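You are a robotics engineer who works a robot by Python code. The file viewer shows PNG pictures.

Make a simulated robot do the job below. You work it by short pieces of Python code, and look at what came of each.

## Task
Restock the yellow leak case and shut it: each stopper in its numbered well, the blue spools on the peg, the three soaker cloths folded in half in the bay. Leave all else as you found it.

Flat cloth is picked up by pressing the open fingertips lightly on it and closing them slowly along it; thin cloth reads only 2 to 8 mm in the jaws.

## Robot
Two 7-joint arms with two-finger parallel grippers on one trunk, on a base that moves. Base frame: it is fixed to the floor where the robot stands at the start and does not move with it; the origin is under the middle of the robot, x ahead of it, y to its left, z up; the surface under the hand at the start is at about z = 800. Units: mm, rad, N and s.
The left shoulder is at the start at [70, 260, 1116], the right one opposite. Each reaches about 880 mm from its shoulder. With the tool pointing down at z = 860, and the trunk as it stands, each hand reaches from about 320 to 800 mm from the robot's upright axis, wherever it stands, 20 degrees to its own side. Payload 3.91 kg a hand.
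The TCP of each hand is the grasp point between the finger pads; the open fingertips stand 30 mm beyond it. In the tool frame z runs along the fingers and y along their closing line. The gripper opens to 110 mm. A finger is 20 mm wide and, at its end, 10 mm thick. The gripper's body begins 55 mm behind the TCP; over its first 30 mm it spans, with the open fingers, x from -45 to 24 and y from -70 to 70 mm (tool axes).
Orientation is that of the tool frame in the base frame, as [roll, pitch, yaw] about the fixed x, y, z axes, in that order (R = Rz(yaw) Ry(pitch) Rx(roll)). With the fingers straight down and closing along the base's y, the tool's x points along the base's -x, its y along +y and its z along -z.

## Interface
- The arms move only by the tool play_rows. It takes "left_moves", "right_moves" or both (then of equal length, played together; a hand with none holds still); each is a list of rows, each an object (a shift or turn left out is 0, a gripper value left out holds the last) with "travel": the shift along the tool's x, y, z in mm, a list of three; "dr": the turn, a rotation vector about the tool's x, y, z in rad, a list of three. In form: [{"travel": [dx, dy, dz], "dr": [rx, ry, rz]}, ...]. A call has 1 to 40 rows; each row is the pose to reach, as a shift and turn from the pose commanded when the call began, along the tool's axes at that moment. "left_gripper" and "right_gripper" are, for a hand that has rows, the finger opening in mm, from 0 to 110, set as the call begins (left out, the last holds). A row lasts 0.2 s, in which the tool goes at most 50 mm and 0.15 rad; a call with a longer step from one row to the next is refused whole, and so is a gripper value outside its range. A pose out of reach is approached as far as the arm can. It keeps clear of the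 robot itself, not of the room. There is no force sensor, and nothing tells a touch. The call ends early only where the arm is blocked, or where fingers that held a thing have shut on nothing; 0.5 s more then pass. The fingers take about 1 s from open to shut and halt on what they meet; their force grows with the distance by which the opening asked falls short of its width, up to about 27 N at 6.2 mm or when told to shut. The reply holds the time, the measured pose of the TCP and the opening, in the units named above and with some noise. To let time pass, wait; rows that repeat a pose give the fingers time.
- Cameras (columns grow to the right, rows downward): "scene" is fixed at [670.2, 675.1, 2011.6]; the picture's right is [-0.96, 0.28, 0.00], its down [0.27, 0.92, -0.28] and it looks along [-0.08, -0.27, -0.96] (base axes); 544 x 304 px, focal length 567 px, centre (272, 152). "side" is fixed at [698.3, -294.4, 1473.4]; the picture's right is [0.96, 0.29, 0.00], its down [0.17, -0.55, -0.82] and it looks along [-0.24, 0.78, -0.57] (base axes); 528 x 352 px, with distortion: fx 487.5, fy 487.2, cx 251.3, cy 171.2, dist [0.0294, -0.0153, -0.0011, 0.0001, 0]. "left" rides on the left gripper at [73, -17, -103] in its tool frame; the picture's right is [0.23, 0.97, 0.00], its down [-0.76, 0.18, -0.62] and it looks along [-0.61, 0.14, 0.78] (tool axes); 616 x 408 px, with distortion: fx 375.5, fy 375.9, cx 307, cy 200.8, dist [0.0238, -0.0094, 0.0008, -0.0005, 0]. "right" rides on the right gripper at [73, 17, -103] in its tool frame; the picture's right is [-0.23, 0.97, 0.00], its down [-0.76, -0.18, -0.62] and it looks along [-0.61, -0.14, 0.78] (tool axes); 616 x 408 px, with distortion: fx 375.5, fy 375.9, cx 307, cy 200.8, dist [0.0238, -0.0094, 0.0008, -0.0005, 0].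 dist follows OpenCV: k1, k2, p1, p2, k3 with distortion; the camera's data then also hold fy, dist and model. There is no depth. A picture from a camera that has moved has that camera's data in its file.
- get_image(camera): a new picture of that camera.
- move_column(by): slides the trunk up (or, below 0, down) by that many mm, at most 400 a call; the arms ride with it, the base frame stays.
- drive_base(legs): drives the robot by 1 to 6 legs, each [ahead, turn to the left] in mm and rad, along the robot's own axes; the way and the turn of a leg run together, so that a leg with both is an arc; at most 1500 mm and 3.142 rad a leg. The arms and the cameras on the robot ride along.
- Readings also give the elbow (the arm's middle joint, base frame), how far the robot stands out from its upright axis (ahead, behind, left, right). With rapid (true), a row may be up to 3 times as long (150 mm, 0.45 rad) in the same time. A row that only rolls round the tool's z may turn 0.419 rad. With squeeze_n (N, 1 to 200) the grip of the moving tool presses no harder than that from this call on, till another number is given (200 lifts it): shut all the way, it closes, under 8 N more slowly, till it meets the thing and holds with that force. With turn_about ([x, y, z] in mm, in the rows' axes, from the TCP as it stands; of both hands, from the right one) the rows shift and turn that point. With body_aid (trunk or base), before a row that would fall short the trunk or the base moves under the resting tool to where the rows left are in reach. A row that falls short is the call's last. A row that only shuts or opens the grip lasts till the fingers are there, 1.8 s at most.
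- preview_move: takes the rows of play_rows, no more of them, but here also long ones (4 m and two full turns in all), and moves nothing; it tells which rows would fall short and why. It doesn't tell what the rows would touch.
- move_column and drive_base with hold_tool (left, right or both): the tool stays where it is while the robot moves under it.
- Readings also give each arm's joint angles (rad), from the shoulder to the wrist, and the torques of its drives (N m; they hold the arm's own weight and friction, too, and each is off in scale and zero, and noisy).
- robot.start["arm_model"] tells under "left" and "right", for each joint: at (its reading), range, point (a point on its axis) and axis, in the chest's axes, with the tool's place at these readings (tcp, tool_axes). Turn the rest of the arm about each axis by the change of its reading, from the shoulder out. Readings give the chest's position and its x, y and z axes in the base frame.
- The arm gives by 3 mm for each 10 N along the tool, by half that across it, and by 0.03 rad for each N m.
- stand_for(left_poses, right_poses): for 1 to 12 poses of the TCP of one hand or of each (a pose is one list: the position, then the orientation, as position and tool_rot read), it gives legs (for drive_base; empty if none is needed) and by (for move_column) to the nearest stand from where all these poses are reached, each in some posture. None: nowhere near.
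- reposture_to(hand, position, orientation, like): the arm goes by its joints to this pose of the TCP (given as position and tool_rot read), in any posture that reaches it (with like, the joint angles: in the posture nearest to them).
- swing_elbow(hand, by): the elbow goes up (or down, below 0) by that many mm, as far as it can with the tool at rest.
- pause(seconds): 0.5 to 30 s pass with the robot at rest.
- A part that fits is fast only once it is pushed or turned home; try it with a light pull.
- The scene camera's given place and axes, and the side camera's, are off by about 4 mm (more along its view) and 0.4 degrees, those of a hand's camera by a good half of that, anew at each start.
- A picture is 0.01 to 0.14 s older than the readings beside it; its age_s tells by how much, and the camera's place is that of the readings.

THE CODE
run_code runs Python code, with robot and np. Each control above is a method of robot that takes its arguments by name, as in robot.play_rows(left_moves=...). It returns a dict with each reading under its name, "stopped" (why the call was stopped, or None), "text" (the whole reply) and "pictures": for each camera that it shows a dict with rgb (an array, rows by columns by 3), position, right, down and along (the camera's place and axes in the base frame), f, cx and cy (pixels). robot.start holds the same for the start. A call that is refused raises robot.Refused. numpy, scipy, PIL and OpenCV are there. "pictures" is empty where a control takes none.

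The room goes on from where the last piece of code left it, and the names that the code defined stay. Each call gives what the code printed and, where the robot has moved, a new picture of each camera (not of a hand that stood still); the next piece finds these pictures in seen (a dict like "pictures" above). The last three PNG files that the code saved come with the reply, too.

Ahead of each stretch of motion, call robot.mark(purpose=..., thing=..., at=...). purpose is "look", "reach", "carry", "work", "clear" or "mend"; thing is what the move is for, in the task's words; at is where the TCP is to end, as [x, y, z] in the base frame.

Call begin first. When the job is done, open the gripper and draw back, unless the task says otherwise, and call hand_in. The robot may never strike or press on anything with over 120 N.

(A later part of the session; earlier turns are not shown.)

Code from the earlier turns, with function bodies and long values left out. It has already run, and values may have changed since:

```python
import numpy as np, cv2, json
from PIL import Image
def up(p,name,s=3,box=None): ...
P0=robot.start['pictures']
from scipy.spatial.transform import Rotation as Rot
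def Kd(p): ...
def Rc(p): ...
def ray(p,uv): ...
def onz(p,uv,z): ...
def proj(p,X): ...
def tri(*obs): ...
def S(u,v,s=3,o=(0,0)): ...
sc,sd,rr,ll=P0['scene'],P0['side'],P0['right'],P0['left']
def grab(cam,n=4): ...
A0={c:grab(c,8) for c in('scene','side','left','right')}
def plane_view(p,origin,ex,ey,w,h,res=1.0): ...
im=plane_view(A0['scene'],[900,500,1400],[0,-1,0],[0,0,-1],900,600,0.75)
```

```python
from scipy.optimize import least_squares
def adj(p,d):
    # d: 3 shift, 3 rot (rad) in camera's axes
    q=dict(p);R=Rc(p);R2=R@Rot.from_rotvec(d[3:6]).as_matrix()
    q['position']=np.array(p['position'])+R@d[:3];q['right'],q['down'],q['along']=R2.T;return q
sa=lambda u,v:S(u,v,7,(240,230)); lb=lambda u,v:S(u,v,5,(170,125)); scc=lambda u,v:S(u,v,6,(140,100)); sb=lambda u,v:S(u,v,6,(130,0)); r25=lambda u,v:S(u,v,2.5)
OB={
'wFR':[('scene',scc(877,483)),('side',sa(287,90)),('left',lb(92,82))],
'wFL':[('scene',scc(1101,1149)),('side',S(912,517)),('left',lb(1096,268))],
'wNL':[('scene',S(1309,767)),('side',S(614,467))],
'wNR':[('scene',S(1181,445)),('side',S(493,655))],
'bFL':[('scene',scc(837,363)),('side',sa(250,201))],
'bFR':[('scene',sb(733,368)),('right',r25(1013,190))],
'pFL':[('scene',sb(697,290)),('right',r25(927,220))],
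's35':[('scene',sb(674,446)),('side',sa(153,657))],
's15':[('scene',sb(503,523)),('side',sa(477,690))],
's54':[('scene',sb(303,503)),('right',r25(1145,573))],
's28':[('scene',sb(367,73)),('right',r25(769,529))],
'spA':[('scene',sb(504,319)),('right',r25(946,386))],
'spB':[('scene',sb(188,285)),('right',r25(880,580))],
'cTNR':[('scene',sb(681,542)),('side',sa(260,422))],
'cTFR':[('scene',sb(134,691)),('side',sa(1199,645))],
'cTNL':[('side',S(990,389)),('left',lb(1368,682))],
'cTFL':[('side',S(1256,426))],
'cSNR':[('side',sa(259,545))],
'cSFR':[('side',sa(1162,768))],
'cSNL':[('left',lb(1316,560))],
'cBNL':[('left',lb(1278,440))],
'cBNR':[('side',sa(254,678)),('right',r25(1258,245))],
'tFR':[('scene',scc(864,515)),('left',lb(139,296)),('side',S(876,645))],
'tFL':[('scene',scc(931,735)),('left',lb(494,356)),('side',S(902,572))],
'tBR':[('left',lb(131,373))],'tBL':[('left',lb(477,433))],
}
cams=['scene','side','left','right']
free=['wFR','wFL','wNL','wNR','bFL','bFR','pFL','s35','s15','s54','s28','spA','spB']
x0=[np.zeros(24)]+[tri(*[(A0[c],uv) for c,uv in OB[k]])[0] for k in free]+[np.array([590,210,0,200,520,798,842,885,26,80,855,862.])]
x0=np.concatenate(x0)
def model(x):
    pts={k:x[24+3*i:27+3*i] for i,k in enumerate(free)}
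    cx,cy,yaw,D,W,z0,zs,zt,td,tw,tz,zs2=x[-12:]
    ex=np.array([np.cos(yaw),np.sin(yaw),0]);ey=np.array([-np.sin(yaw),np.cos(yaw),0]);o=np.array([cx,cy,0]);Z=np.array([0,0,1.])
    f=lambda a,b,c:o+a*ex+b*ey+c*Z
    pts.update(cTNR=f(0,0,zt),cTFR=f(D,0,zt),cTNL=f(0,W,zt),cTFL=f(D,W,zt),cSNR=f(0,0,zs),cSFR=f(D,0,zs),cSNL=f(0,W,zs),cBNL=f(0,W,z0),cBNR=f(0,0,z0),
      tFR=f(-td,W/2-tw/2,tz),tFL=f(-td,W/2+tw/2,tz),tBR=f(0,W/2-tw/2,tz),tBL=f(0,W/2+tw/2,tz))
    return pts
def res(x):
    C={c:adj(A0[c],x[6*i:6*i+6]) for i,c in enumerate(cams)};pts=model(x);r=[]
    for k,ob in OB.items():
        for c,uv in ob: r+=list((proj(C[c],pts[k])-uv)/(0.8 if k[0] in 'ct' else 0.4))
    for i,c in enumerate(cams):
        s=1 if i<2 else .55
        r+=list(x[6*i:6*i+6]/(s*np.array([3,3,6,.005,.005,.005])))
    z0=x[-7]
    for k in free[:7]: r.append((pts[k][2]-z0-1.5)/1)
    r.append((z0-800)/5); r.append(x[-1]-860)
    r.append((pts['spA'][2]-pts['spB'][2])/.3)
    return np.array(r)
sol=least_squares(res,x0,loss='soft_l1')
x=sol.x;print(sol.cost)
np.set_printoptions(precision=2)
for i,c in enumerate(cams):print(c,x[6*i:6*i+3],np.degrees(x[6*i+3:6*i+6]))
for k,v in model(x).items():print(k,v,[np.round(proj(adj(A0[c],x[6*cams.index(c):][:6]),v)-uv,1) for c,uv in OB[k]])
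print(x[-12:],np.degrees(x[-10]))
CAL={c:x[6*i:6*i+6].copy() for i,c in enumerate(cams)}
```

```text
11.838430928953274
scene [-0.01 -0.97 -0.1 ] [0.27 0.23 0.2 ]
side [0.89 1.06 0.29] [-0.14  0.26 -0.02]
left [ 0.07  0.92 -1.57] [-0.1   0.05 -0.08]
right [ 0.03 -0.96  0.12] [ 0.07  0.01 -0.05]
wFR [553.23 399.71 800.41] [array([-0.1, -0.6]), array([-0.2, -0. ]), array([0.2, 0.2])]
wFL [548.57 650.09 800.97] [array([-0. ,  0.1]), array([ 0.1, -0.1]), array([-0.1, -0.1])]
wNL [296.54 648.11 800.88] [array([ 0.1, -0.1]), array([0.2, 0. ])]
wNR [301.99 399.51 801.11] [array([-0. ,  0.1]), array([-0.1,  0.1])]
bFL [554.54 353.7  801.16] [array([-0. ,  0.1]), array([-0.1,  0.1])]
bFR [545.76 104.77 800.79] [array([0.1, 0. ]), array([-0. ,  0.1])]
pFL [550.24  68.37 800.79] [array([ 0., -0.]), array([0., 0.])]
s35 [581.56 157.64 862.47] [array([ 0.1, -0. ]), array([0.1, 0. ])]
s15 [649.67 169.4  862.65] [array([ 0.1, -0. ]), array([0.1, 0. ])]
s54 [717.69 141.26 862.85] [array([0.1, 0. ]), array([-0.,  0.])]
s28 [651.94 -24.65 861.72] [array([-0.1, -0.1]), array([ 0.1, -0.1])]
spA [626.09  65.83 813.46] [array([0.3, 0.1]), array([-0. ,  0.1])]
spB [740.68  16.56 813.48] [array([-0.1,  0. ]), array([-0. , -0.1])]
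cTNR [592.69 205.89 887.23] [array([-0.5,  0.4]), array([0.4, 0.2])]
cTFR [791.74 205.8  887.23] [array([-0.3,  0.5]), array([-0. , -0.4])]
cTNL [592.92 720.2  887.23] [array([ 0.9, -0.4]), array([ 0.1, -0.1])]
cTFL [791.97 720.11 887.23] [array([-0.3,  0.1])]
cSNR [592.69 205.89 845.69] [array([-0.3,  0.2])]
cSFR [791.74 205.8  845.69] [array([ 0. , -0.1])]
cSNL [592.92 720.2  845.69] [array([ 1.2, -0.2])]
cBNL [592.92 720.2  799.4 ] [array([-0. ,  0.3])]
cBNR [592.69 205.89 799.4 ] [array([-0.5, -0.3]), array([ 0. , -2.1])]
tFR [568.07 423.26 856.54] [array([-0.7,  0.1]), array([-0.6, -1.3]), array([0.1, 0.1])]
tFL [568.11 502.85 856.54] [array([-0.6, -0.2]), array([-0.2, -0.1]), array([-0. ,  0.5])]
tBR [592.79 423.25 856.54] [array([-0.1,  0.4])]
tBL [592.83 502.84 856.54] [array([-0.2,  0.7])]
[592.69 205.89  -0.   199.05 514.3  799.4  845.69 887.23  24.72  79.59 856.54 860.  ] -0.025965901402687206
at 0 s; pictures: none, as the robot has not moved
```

```python
from scipy.spatial.transform import Slerp
print('knuckle',onz(adj(A0['scene'],CAL['scene']),scc(120,350),846), onz(adj(A0['scene'],CAL['scene']),S(272,0),800))
ST=dict(robot.start)
def Rm(rpy): return Rot.from_euler('xyz',rpy).as_matrix()
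RD=np.diag([-1.,1,-1])
def ori(yaw=0,pitch=0,roll=0):
    # degrees. pitch: fingers lean toward the hand's own 'ahead'; roll: toward its left; yaw about vertical
    return Rot.from_euler('z',yaw,degrees=True).as_matrix()@Rot.from_euler('y',-pitch,degrees=True).as_matrix()@Rot.from_euler('x',roll,degrees=True).as_matrix()@RD
def meas(h,r=None):
    r=r or ST; return np.array(r[h+'_position'],float),Rm(r[h+'_tool_rot'])
CMD={h:meas(h) for h in('left','right')}
def rows_of(h,poses):
    p0,R0=CMD[h]
    return [{'travel':[float(v) for v in R0.T@(np.array(p)-p0)],'dr':[float(v) for v in Rot.from_matrix(R0.T@R).as_rotvec()]} for p,R in poses]
def dense(start,wps,blend=30):
    P=[np.array(start[0],float)]+[np.array(w[0],float) for w in wps];Rs=[start[1]]+[w[1] for w in wps]
    L=[max(np.linalg.norm(P[i+1]-P[i]),330*np.linalg.norm(Rot.from_matrix(Rs[i].T@Rs[i+1]).as_rotvec()),1e-3) for i in range(len(wps))]
    s=np.r_[0,np.cumsum(L)];sl=Slerp(s,Rot.from_matrix(Rs));P=np.array(P)
    lin=lambda t:np.array([np.interp(t,s,P[:,k]) for k in range(3)])
    def f(t):
        t=min(max(t,0),s[-1])
        for i in range(1,len(s)-1):
            b=min(blend,L[i-1]/2,L[i]/2)
            if abs(t-s[i])<b:
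                u=(t-s[i]+b)/(2*b);return (1-u)**2*lin(s[i]-b)+2*u*(1-u)*P[i]+u*u*lin(s[i]+b),sl(t).as_matrix()
        return lin(t),sl(t).as_matrix()
    return f,s[-1]
def prof(Ltot,v=44,a=16,vend=None,slow=0,n=None):
    # steps per row: ramp up, cruise, ramp down; the last 'slow' mm at vend
    g=np.linspace(0,Ltot,400);vv=np.minimum(v,np.sqrt(2*a*g+(a*.5)**2))
    if slow>0: vv=np.minimum(vv,np.sqrt(2*a*np.maximum(Ltot-slow-g,0)+vend**2))
    vv=np.minimum(vv,np.sqrt(2*a*(Ltot-g)+(a*.4)**2))
    T=np.r_[0,np.cumsum(np.diff(g)/(.5*(vv[1:]+vv[:-1])))];N=n or max(1,int(np.ceil(T[-1])))
    return np.interp(np.arange(1,N+1)*T[-1]/N,T,g)
def path(h,wps,v=44,a=16,blend=30,vend=None,slow=0,n=None,start=None):
    f,Lt=dense(start or CMD[h],wps,blend);return [f(t) for t in prof(Lt,v,a,vend,slow,n)]
def show(r,hs=('left','right')):
    for h in hs:
        p,R=meas(h,r);e=Rot.from_matrix(R@CMD[h][1].T).as_rotvec()
        print(h,p,'err',p-CMD[h][0],np.degrees(e),'gap',r[h+'_finger_gap'],'q',r[h+'_joint angles'],'tq',r[h+'_joint torques'],'elb',r[h+'_elbow'])
    print('t',r['clock'],'stopped',r['stopped'],'chest',r['chest position'])
def play(left=None,right=None,lg=None,rg=None,quiet=False,**kw):
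    global ST
    n=max(len(left or []),len(right or []))
    if left: left=left+[left[-1]]*(n-len(left))
    if right: right=right+[right[-1]]*(n-len(right))
    for i in range(0,n,40):
        a=dict(kw)
        if left: a['left_moves']=rows_of('left',left[i:i+40])
        if right: a['right_moves']=rows_of('right',right[i:i+40])
        if lg is not None and i==0: a['left_gripper']=lg
        if rg is not None and i==0: a['right_gripper']=rg
        r=robot.play_rows(**a);ST=r
        for h,ps in(('left',left),('right',right)):
            if ps: CMD[h]=(np.array(ps[i:i+40][-1][0],float),ps[i:i+40][-1][1])
        if r['stopped']:
            print('STOPPED',r['text']);
            for h,ps in(('left',left),('right',right)):
                if ps: CMD[h]=meas(h,r)
            break
    if not quiet: show(r,[h for h,ps in(('left',left),('right',right)) if ps])
    return r
def go(h,wps,g=None,pk={},**kw):
    return play(**{h:path(h,wps,**kw),('lg' if h=='left' else 'rg'):g},**pk)
def grip(h,g,n=1,**kw): return play(**{h:[CMD[h]]*n,('lg' if h=='left' else 'rg'):g},**kw)
def prev(h,poses):
    r=robot.preview_move(**{h+'_moves':rows_of(h,poses)});print(r['text']);return r
HINGE=np.array([795.,463,846])
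def lidpose(th,ph,gp=np.array([576.,463,852.5]),tip=10):
    G=HINGE+Rot.from_euler('y',th,degrees=True).apply(gp-HINGE);R=ori(0,ph)
    return G-R[:,2]*(30-tip),R
print(lidpose(0,55)[0],lidpose(100,45)[0])
prev('left',[lidpose(t,55-t*.1) for t in range(0,106,15)])
```

```text
knuckle [802.01 288.08 846.  ] [ 875.5  -162.63  800.  ]
[559.62 463.   863.97] [ 825.29  463.   1074.69]
left hand would fall short: row 8 (row 8: joint 1, 2 at its end (1 is at the shoulder); short by 37.0 mm and 0.017 rad; another posture of the arm reaches the last pose; with body_aid the robot looks for a place from which the rows are in reach)
at 0 s; pictures: scene, side
```

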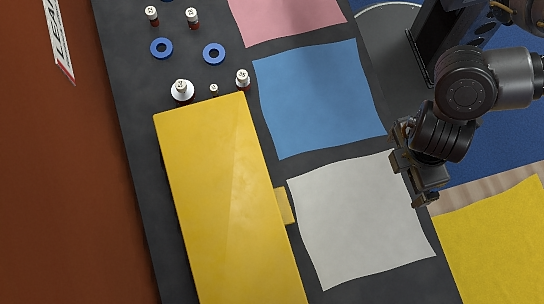

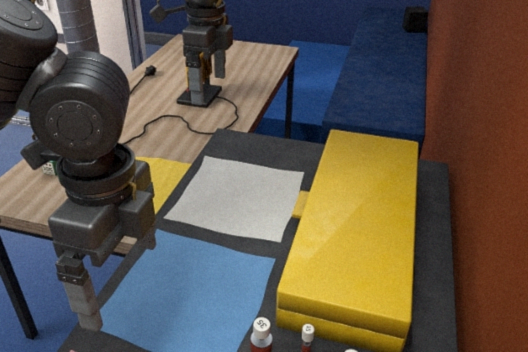

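```python
AM=robot.start['arm_model']
def fk(h,q,chest=None,full=False):
    m=AM[h];R=np.eye(3);t=np.zeros(3);pts=[];axs=[]
    for i in range(7):
        a=np.array(m['axis'][i]);a=a/np.linalg.norm(a);p=np.array(m['point'][i])
        pts.append(R@p+t);axs.append(R@a)
        Ri=Rot.from_rotvec(a*(q[i]-m['at'][i])).as_matrix();t=R@(p-Ri@p)+t;R=R@Ri
    if chest is None: chest=(np.array(ST['chest position']),np.array(ST['chest axes']).T)
    c,C=chest
    P=C@(R@np.array(m['tcp'])+t)+c;RR=C@R@np.array(m['tool_axes']).T
    if full: return P,RR,np.array(pts)@C.T+c,np.array(axs)@C.T
    return P,RR
LIM=np.array(AM['left']['range'])
def ik(h,pose,q0,chest=None,it=60,wn=0.02):
    q=np.array(q0,float);mid=LIM.mean(1);half=(LIM[:,1]-LIM[:,0])/2
    for k in range(it):
        P,R,pts,axs=fk(h,q,chest,True)
        e=np.r_[(pose[0]-P)/300,Rot.from_matrix(pose[1]@R.T).as_rotvec()]
        J=np.vstack([np.cross(axs,P-pts).T/300,axs.T]);act=np.ones(7)
        for _ in range(3):
            Ja=J*act;Ji=Ja.T@np.linalg.inv(Ja@Ja.T+1e-3*np.eye(6))
            dq=Ji@e+(np.eye(7)-Ji@Ja)@(-wn*((q-mid)/half)**5*act*(k<it-15))
            bad=((q+dq<LIM[:,0]+.02)&(dq<0))|((q+dq>LIM[:,1]-.02)&(dq>0))
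            if not (bad&(act>0)).any():break
            act[bad]=0
        dq*=min(1,.3/max(np.abs(dq).max(),1e-9));q=np.clip(q+dq,LIM[:,0]+.02,LIM[:,1]-.02)
        if np.linalg.norm(e)<2e-4 and k>3:break
    P,R=fk(h,q,chest);return q,np.linalg.norm(P-pose[0]),np.linalg.norm(Rot.from_matrix(pose[1]@R.T).as_rotvec())
def allik(h,pose,chest=None,n=20,seed=0):
    rs=np.random.RandomState(seed);out=[]
    for i in range(n):
        q,e,er=ik(h,pose,rs.uniform(LIM[:,0],LIM[:,1]),chest,80,.1)
        if e<1 and er<.01: out.append(q)
    return out
for h in('left','right'):
    P,R,pts,axs=fk(h,np.zeros(7),full=True);print(h,pts,axs,P)
for th,ph in((0,55),(50,50),(100,45),(100,60)):
    print(th,ph)
    for q in sorted(allik('left',lidpose(th,ph),n=14),key=lambda q:q[0]): print('  ',q,fk('left',q,full=True)[2][3])
for p0,p1 in((55,55),(60,60),(50,60),(45,45),(60,50)):
    print(p0,p1);prev('left',[lidpose(t,p0+(p1-p0)*t/105) for t in range(0,106,15)])
```

```text
left [[  70.    187.8  1116.16]
 [  70.    260.2  1116.14]
 [  70.    260.22 1002.63]
 [ 100.96  260.24  737.75]
 [  69.89  260.33  505.62]
 [  69.93  260.25  428.04]
 [  69.94  260.26  373.04]] [[-0. -1.  0.]
 [ 1. -0.  0.]
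 [-0. -0.  1.]
 [-0. -1. -0.]
 [ 1. -0. -0.]
 [-0. -1. -0.]
 [ 0. -0.  1.]] [ 69.93 260.29 238.04]
right [[  70.   -187.8  1116.13]
 [  70.01 -260.1  1116.12]
 [  70.03 -260.18 1002.58]
 [ 101.05 -260.31  737.7 ]
 [  70.09 -260.27  505.62]
 [  70.11 -260.23  428.07]
 [  70.12 -260.29  373.07]] [[-0. -1.  0.]
 [-1. -0.  0.]
 [-0. -0. -1.]
 [ 0. -1.  0.]
 [-1. -0.  0.]
 [ 0. -1.  0.]
 [ 0.  0. -1.]] [  70.16 -260.28  238.07]
0 55
   [ 0.37  1.23 -0.43  2.03 -0.65 -0.67  1.66] [146.14 612.64 997.3 ]
   [ 0.81 -0.3   1.14  2.04  0.1  -1.71 -1.26] [346.48 175.16 870.24]
50 50
   [ 1.03 -0.05  0.82  1.8  -0.45 -1.91 -0.38] [406.01 265.15 939.46]
   [ 2.11  1.12 -2.02  1.77 -0.86 -0.28  2.16] [ 240.79  588.06 1202.68]
   [ 2.33  0.07  2.39  1.78  0.79 -0.26  2.92] [ 357.24  309.23 1359.55]
100 45
   [ 1.36  0.24  0.31  0.78 -0.13 -1.4  -0.26] [ 433.89  357.92 1069.47]
   [ 1.53  0.43 -0.11  0.46 -0.88 -1.05  0.59] [ 416.11  415.52 1131.41]
   [ 1.58  0.45 -0.25  0.39 -0.93 -0.94  0.68] [ 414.13  417.45 1147.7 ]
   [ 1.59  0.45 -0.3   0.37 -0.94 -0.9   0.71] [ 413.6   417.28 1153.7 ]
   [ 1.87  0.28  2.19  0.28  0.97  0.27 -2.36] [ 416.23  387.43 1206.08]
100 60
   [ 1.2   0.16  0.48  1.07 -0.24 -1.26 -0.28] [ 425.55  334.56 1005.7 ]
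   [ 1.2   0.14  0.5   1.07 -0.16 -1.27 -0.36] [ 427.32  327.8  1007.05]
   [ 1.26  0.51 -0.13  0.91 -0.9  -0.88  0.78] [ 395.95  441.54 1045.32]
   [ 1.31  0.58 -0.33  0.9  -0.92 -0.75  0.95] [ 389.39  458.29 1062.32]
   [ 1.37  0.63 -0.54  0.9  -0.92 -0.63  1.1 ] [ 383.52  471.15 1079.4 ]
   [ 1.38 -0.02  0.76  1.    0.64 -1.16 -1.33] [ 446.3   274.43 1067.72]
55 55
left hand would fall short: row 8 (row 8: joint 1, 2 at its end (1 is at the shoulder); short by 5.0 mm and 0.0 rad; another posture of the arm reaches the last pose; with body_aid the robot looks for a place from which the rows are in reach)
60 60
every row is in reach
50 60
every row is in reach
45 45
left hand would fall short: row 8 (row 8: joint 1, 2 at its end (1 is at the shoulder); short by 39.0 mm and 0.0 rad; another posture of the arm reaches the last pose; with body_aid the robot looks for a place from which the rows are in reach)
60 50
left hand would fall short: row 8 (row 8: joint 1, 2 at its end (1 is at the shoulder); short by 19.0 mm and 0.017 rad; another posture of the arm reaches the last pose; with body_aid the robot looks for a place from which the rows are in reach)
at 0 s; pictures: scene, side
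```

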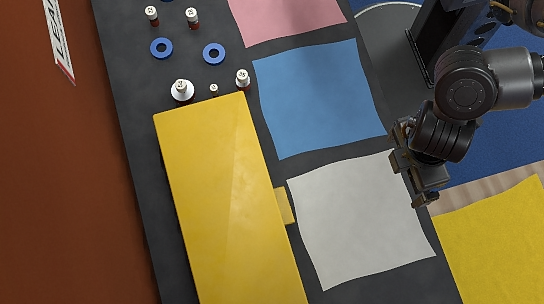

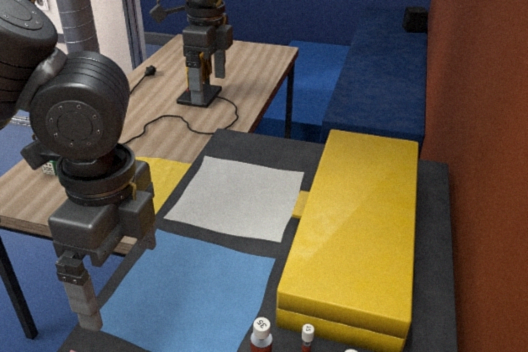

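```python
HINGE=np.array([796.,463,846])
CMD['left']=(CMD['left'][0],CMD['left'][1])
G0=lidpose(0,55)
pre=(G0[0]-G0[1][:,2]*55,G0[1])
robot.mark(purpose='reach',thing='tab of the leak case lid',at=[float(v) for v in G0[0]])
r=go('left',[pre],g=104)
VIEWS=[]
def snap(h,n=3):
    p=grab(h,n);p['tcp']=meas(h);p['hand']=h;VIEWS.append(p);return p
L1=snap('left')
def draw(p,pts,name,s=2.5,box=None,cal=None,lines=()):
    q=adj(p,cal) if cal is not None else p
    im=p['rgb'];o=(0,0)
    if box: im=im[box[1]:box[3],box[0]:box[2]];o=box[:2]
    im=cv2.resize(np.ascontiguousarray(im),None,fx=s,fy=s,interpolation=cv2.INTER_CUBIC)
    T=lambda X:tuple(int(round(v*16)) for v in (proj(q,X)-o+.5)*s-.5)
    for X in pts:
        cv2.circle(im,T(X),40,(255,0,255),-1,cv2.LINE_AA,4)
    for ln in lines:
        for a,b in zip(ln[:-1],ln[1:]): cv2.line(im,T(a),T(b),(0,255,0),1,cv2.LINE_AA,4)
    Image.fromarray(im).save(name)
M=model(x)
draw(L1,[M[k] for k in('tFR','tFL','tBR','tBL','wFR','wFL')],'a.png',cal=CAL['left'])
```

```text
left [514.2 463.3 895.6] err [-0.36  0.3   0.08] [0.01 0.11 0.11] gap 104.0 q [-0.719, 1.777, 0.267, 2.21, -0.206, -0.653, 1.899] tq [7.86, 11.9, 7.78, 1.16, 1.47, -0.11, 0.06] elb [149.0, 629.0, 1161.0]
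t 2.5 stopped None chest [0.1, 0.5, 1116.1]
at 2 s; pictures: scene, left, side, a.png
```

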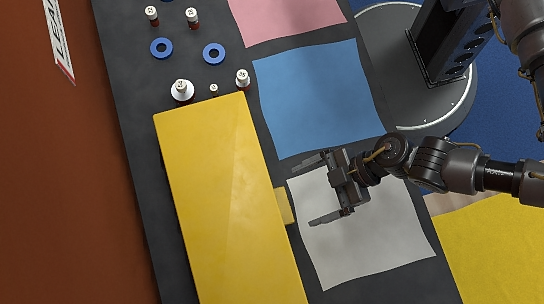

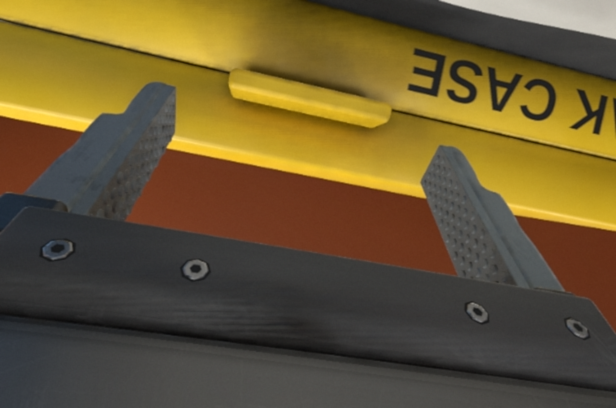

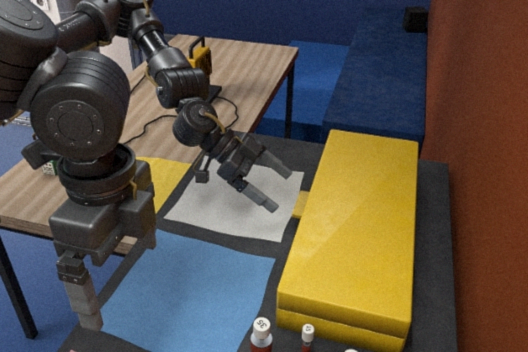

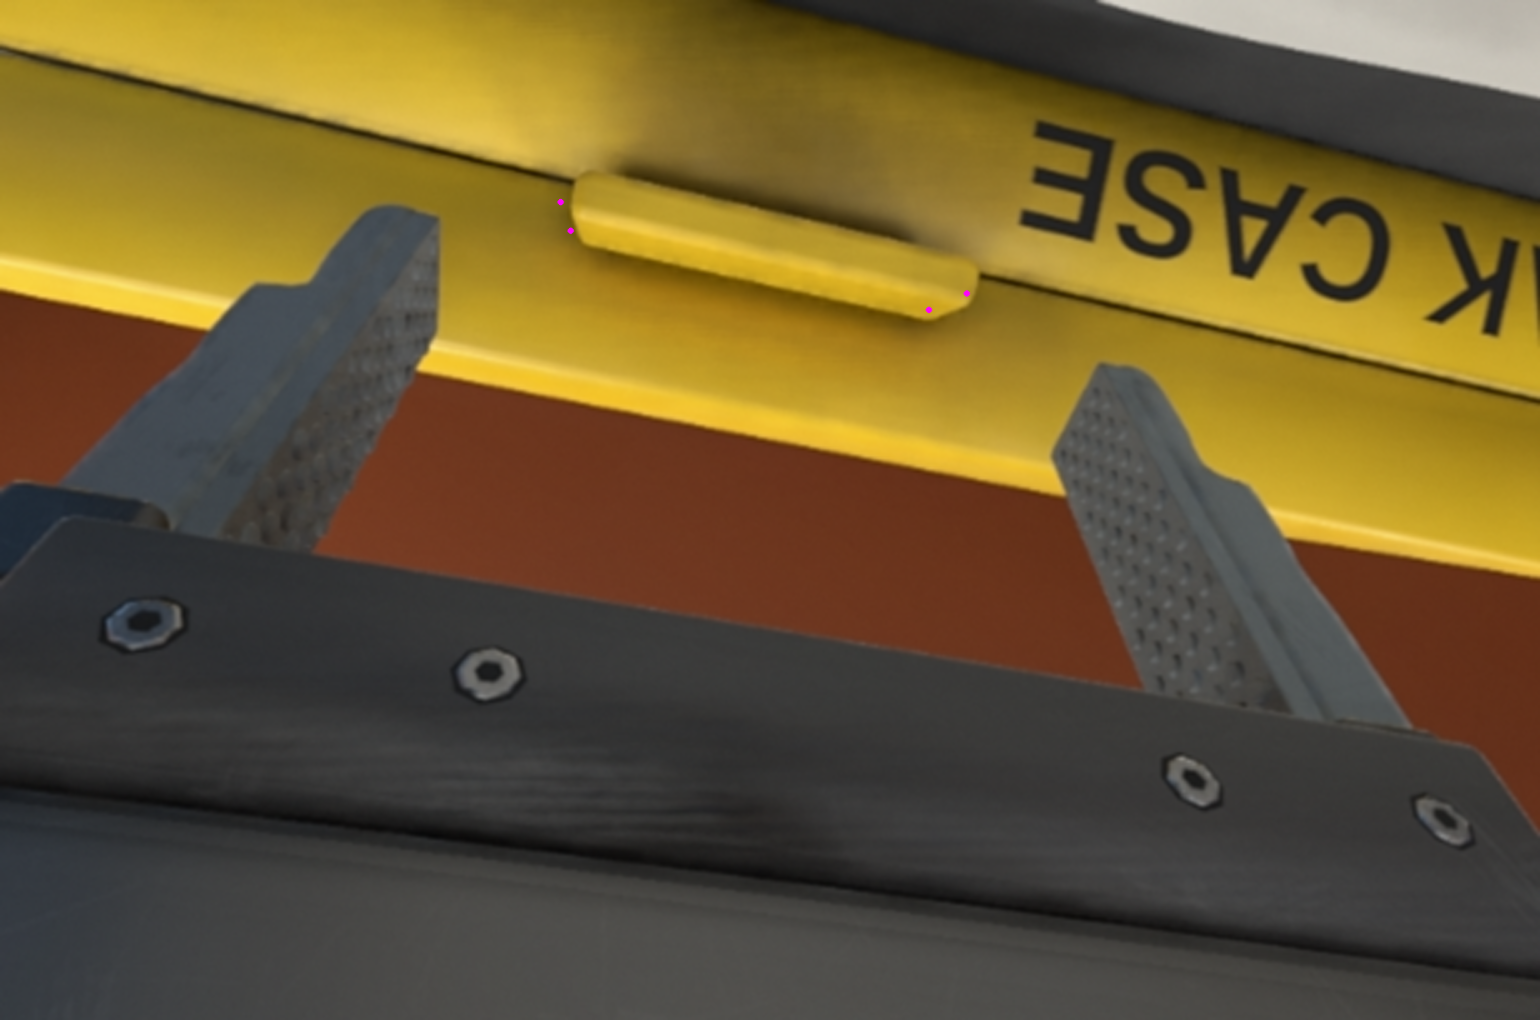

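```python
def toolpts(p,pts): P,R=p['tcp'];return [P+R@np.array(v,float) for v in pts]
fp=toolpts(L1,[(10,-52,30),(-10,-52,30),(10,52,30),(-10,52,30)])
print(proj(L1,fp)*2.5+.75, proj(adj(L1,CAL['left']),fp)*2.5+.75)
GP=np.array([576.,464.5,852.5]);HINGE[1]=464.5
def lidpose(th,ph,tip=10):
    G=HINGE+Rot.from_euler('y',th,degrees=True).apply(GP-HINGE);R=ori(0,ph)
    return G-R[:,2]*(30-tip),R
prev('left',[lidpose(t,55+5*t/105) for t in range(0,106,7)])
r=go('left',[lidpose(0,55)],v=25,a=10)
r=grip('left',0,squeeze_n=14)
L2=snap('left');up(L2,'a.png',2.5)
```

```text
[[ 438.71  222.89]
 [ 437.08  342.45]
 [1100.79  365.79]
 [1049.71  463.76]] [[ 441.35  217.53]
 [ 439.39  336.24]
 [1096.35  360.41]
 [1045.87  457.7 ]]
every row is in reach
left [560.1 463.8 864.2] err [ 0.48 -0.7   0.23] [0.05 0.11 0.1 ] gap 104.0 q [-0.995, 1.963, 0.347, 2.042, 0.01, -0.614, 1.932] tq [10.75, 8.64, 6.22, 0.24, 1.39, -0.01, 0.04] elb [215.0, 606.0, 1176.0]
t 3.8 stopped None chest [0.2, 0.3, 1116.1]
left [559.7 465.1 863.7] err [ 0.08  0.6  -0.27] [-0.01  0.17  0.07] gap 79.9 q [-0.995, 1.96, 0.347, 2.042, 0.009, -0.613, 1.932] tq [11.64, 9.19, 7.65, 1.37, 1.77, 0.17, 0.03] elb [214.0, 606.0, 1175.0]
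t 5.6 stopped None chest [0.3, 0.7, 1116.1]
at 6 s; pictures: scene, left, side, a.png
```

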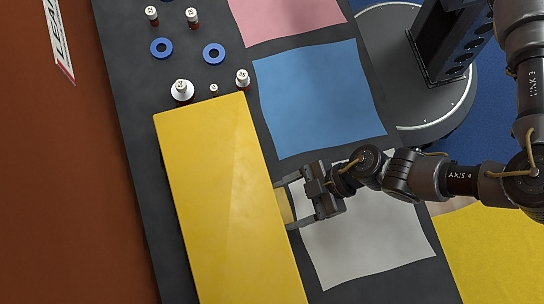

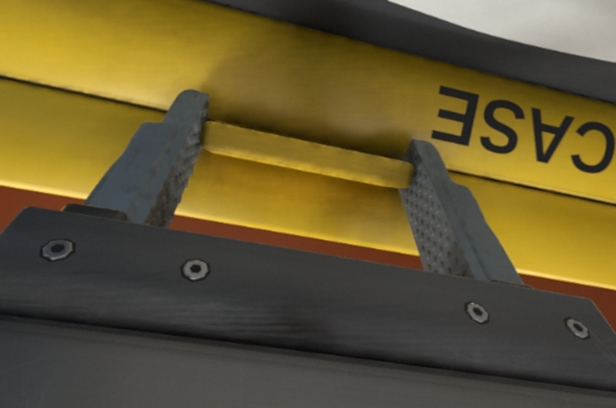

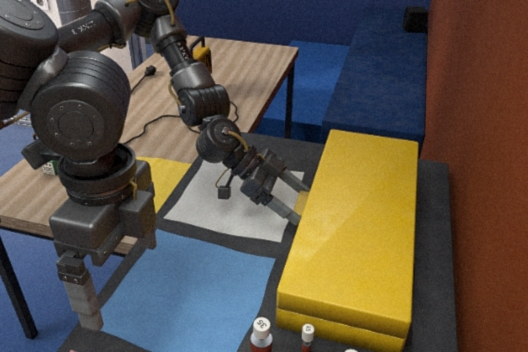

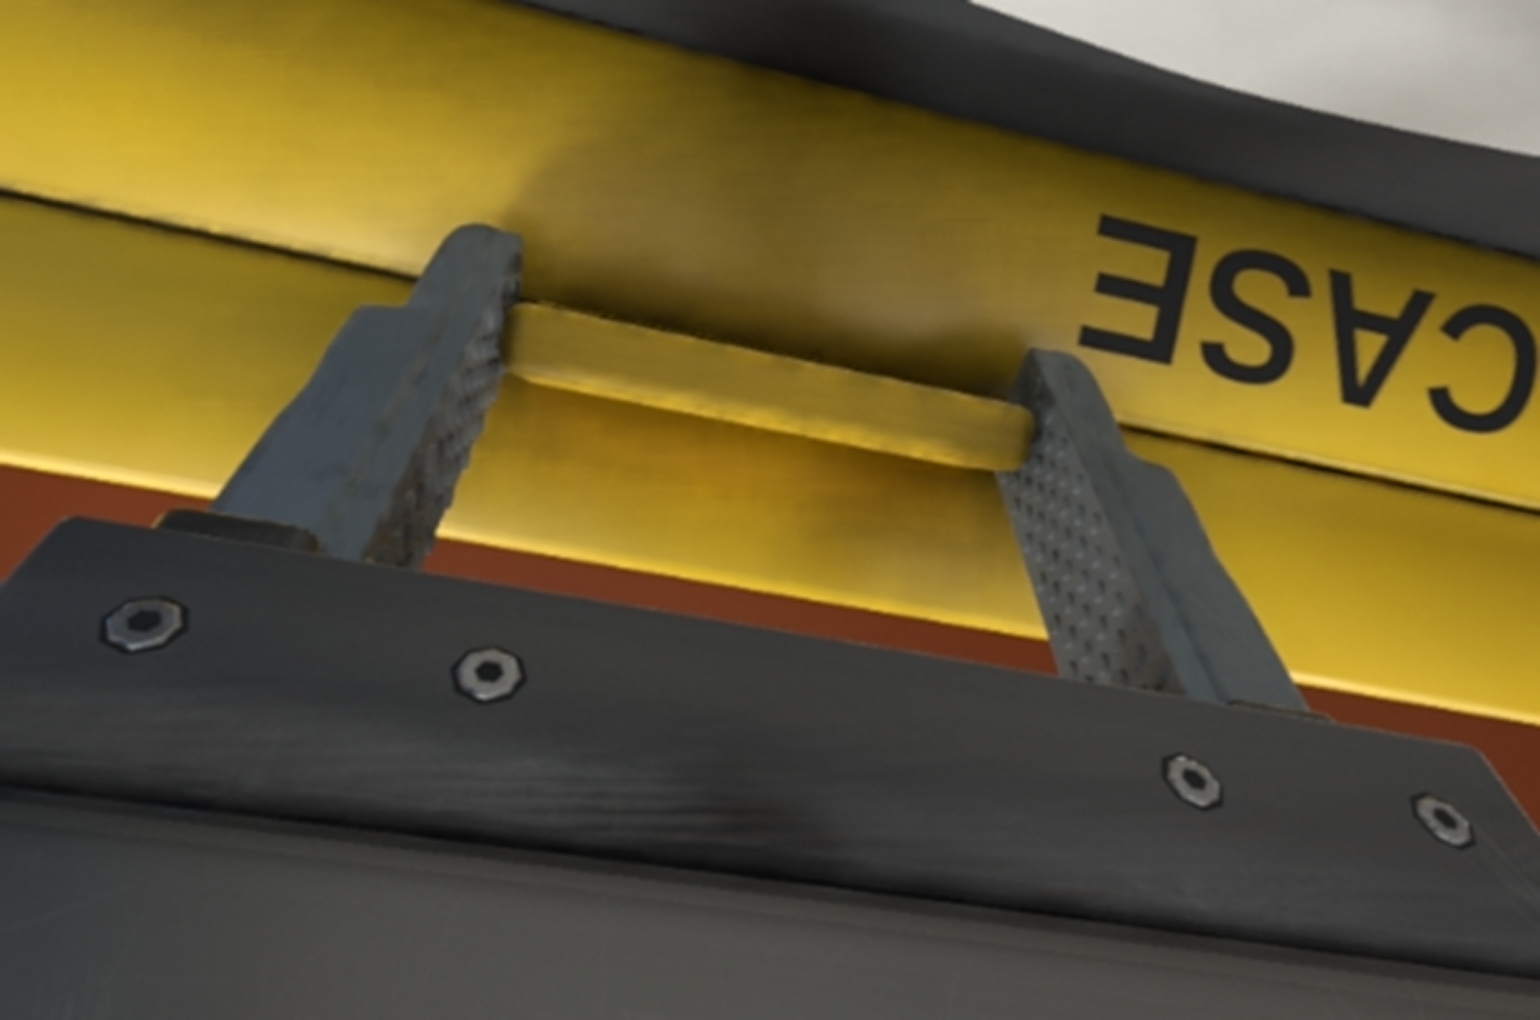

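```python
def arc(t0,t1,ph0,ph1,v=24,a=8):
    Lt=abs(np.radians(t1-t0))*220
    return [lidpose(t0+(t1-t0)*s/Lt,ph0+(ph1-ph0)*s/Lt) for s in prof(Lt,v,a)]
robot.mark(purpose='work',thing='lid of the leak case',at=[float(v) for v in lidpose(98,59)[0]])
r=play(left=arc(0,50,55,57))
L3=snap('left');up(L3,'a.png',2.5)
```

```text
left [ 643.7  465.  1029.1] err [ 0.91  0.5  -0.5 ] [-0.11  0.39  0.03] gap 80.0 q [-0.674, 2.157, 0.436, 1.861, -0.379, -0.321, 2.262] tq [14.59, 11.45, 8.88, -3.27, 1.98, -0.86, 0.03] elb [230.0, 568.0, 1271.0]
t 8.1 stopped None chest [0.6, 0.3, 1116.1]
at 8 s; pictures: scene, left, side, a.png
```

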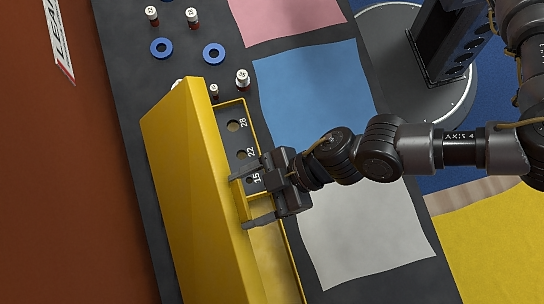

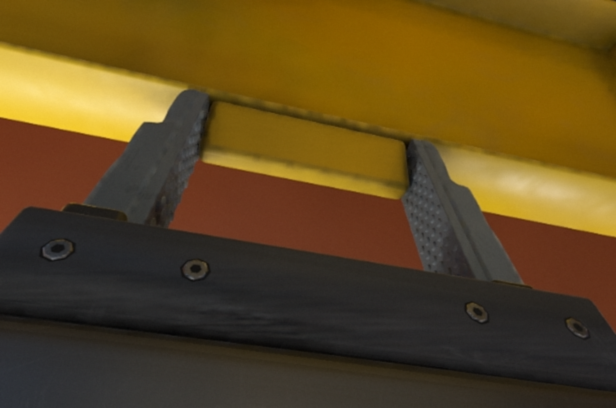

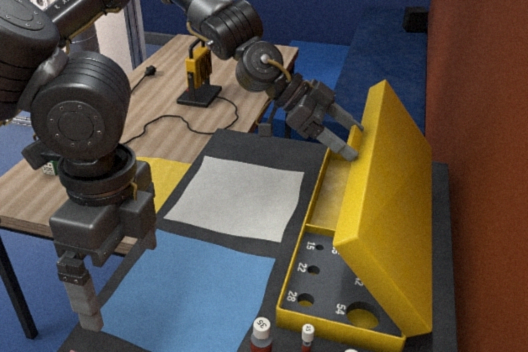

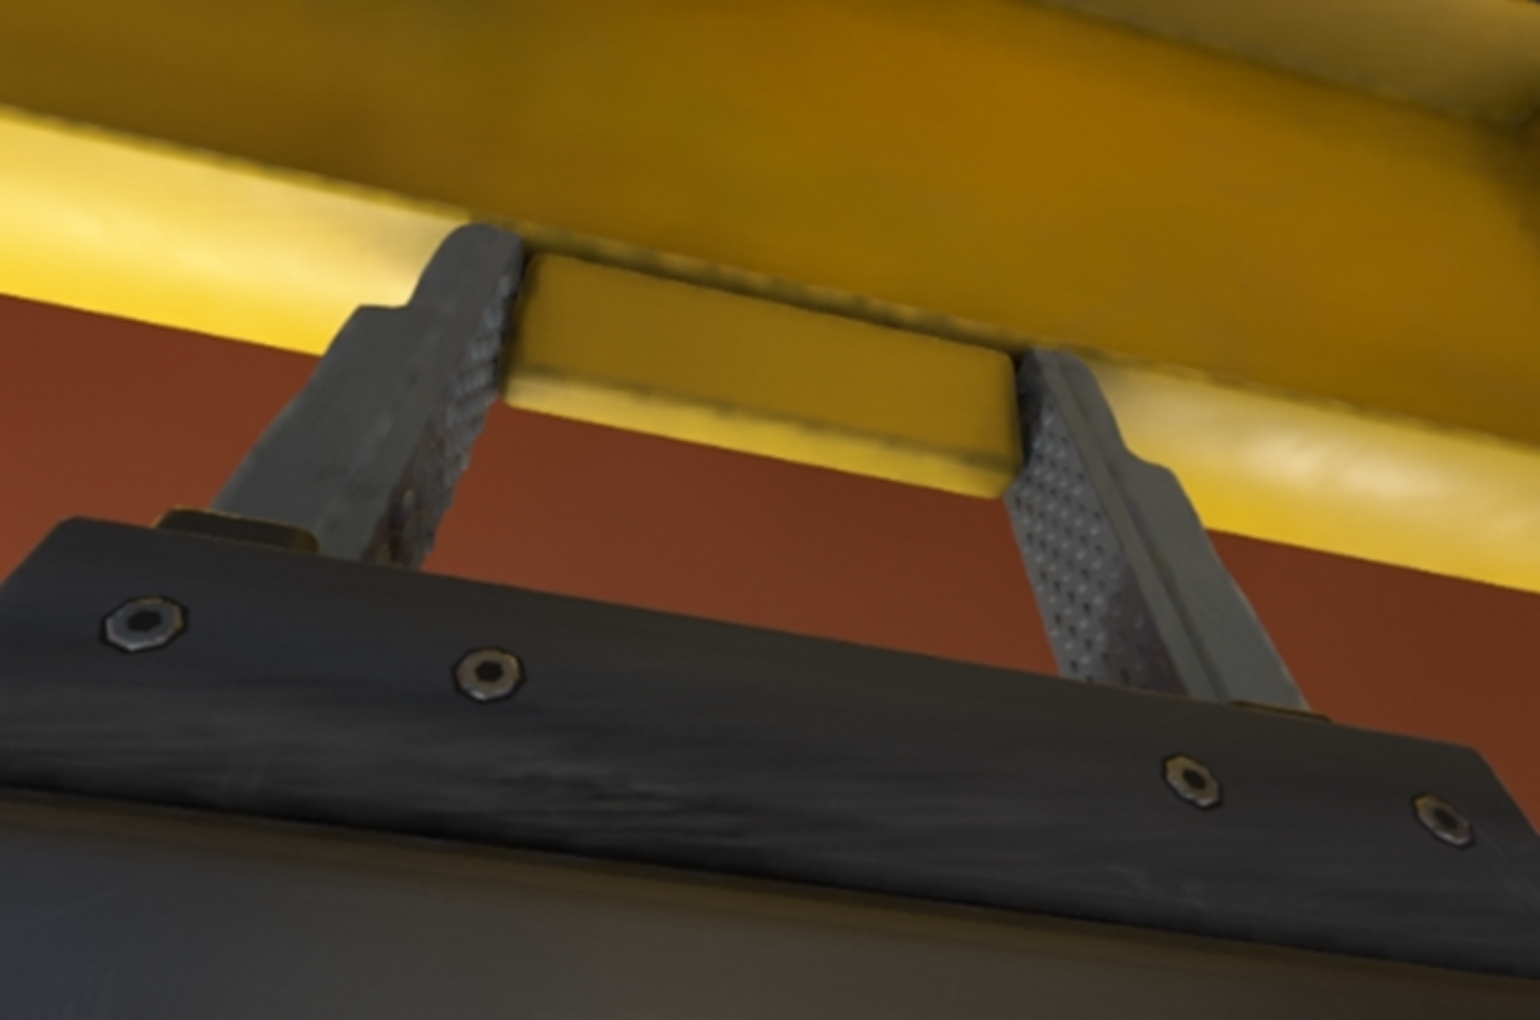

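```python
r=play(left=arc(50,99,57,59))
L4=snap('left');up(L4,'a.png',2)
A1={c:grab(c,6) for c in('scene','side')}
up(A1['scene'],'b.png',5,(100,60,340,304));up(A1['side'],'c.png',5,(240,40,500,352))
```

```text
left [ 817.4  465.3 1071.4] err [-2.29  0.8  -1.18] [-0.11  0.5   0.03] gap 79.9 q [-1.047, 2.522, 0.602, 1.065, -0.276, 0.089, 2.318] tq [23.34, 7.28, 6.67, -6.63, 2.44, -1.26, 0.02] elb [358.0, 466.0, 1253.0]
t 10.8 stopped None chest [-0.5, 0.6, 1116.1]
at 11 s; pictures: scene, left, side, a.png, b.png, c.png
```

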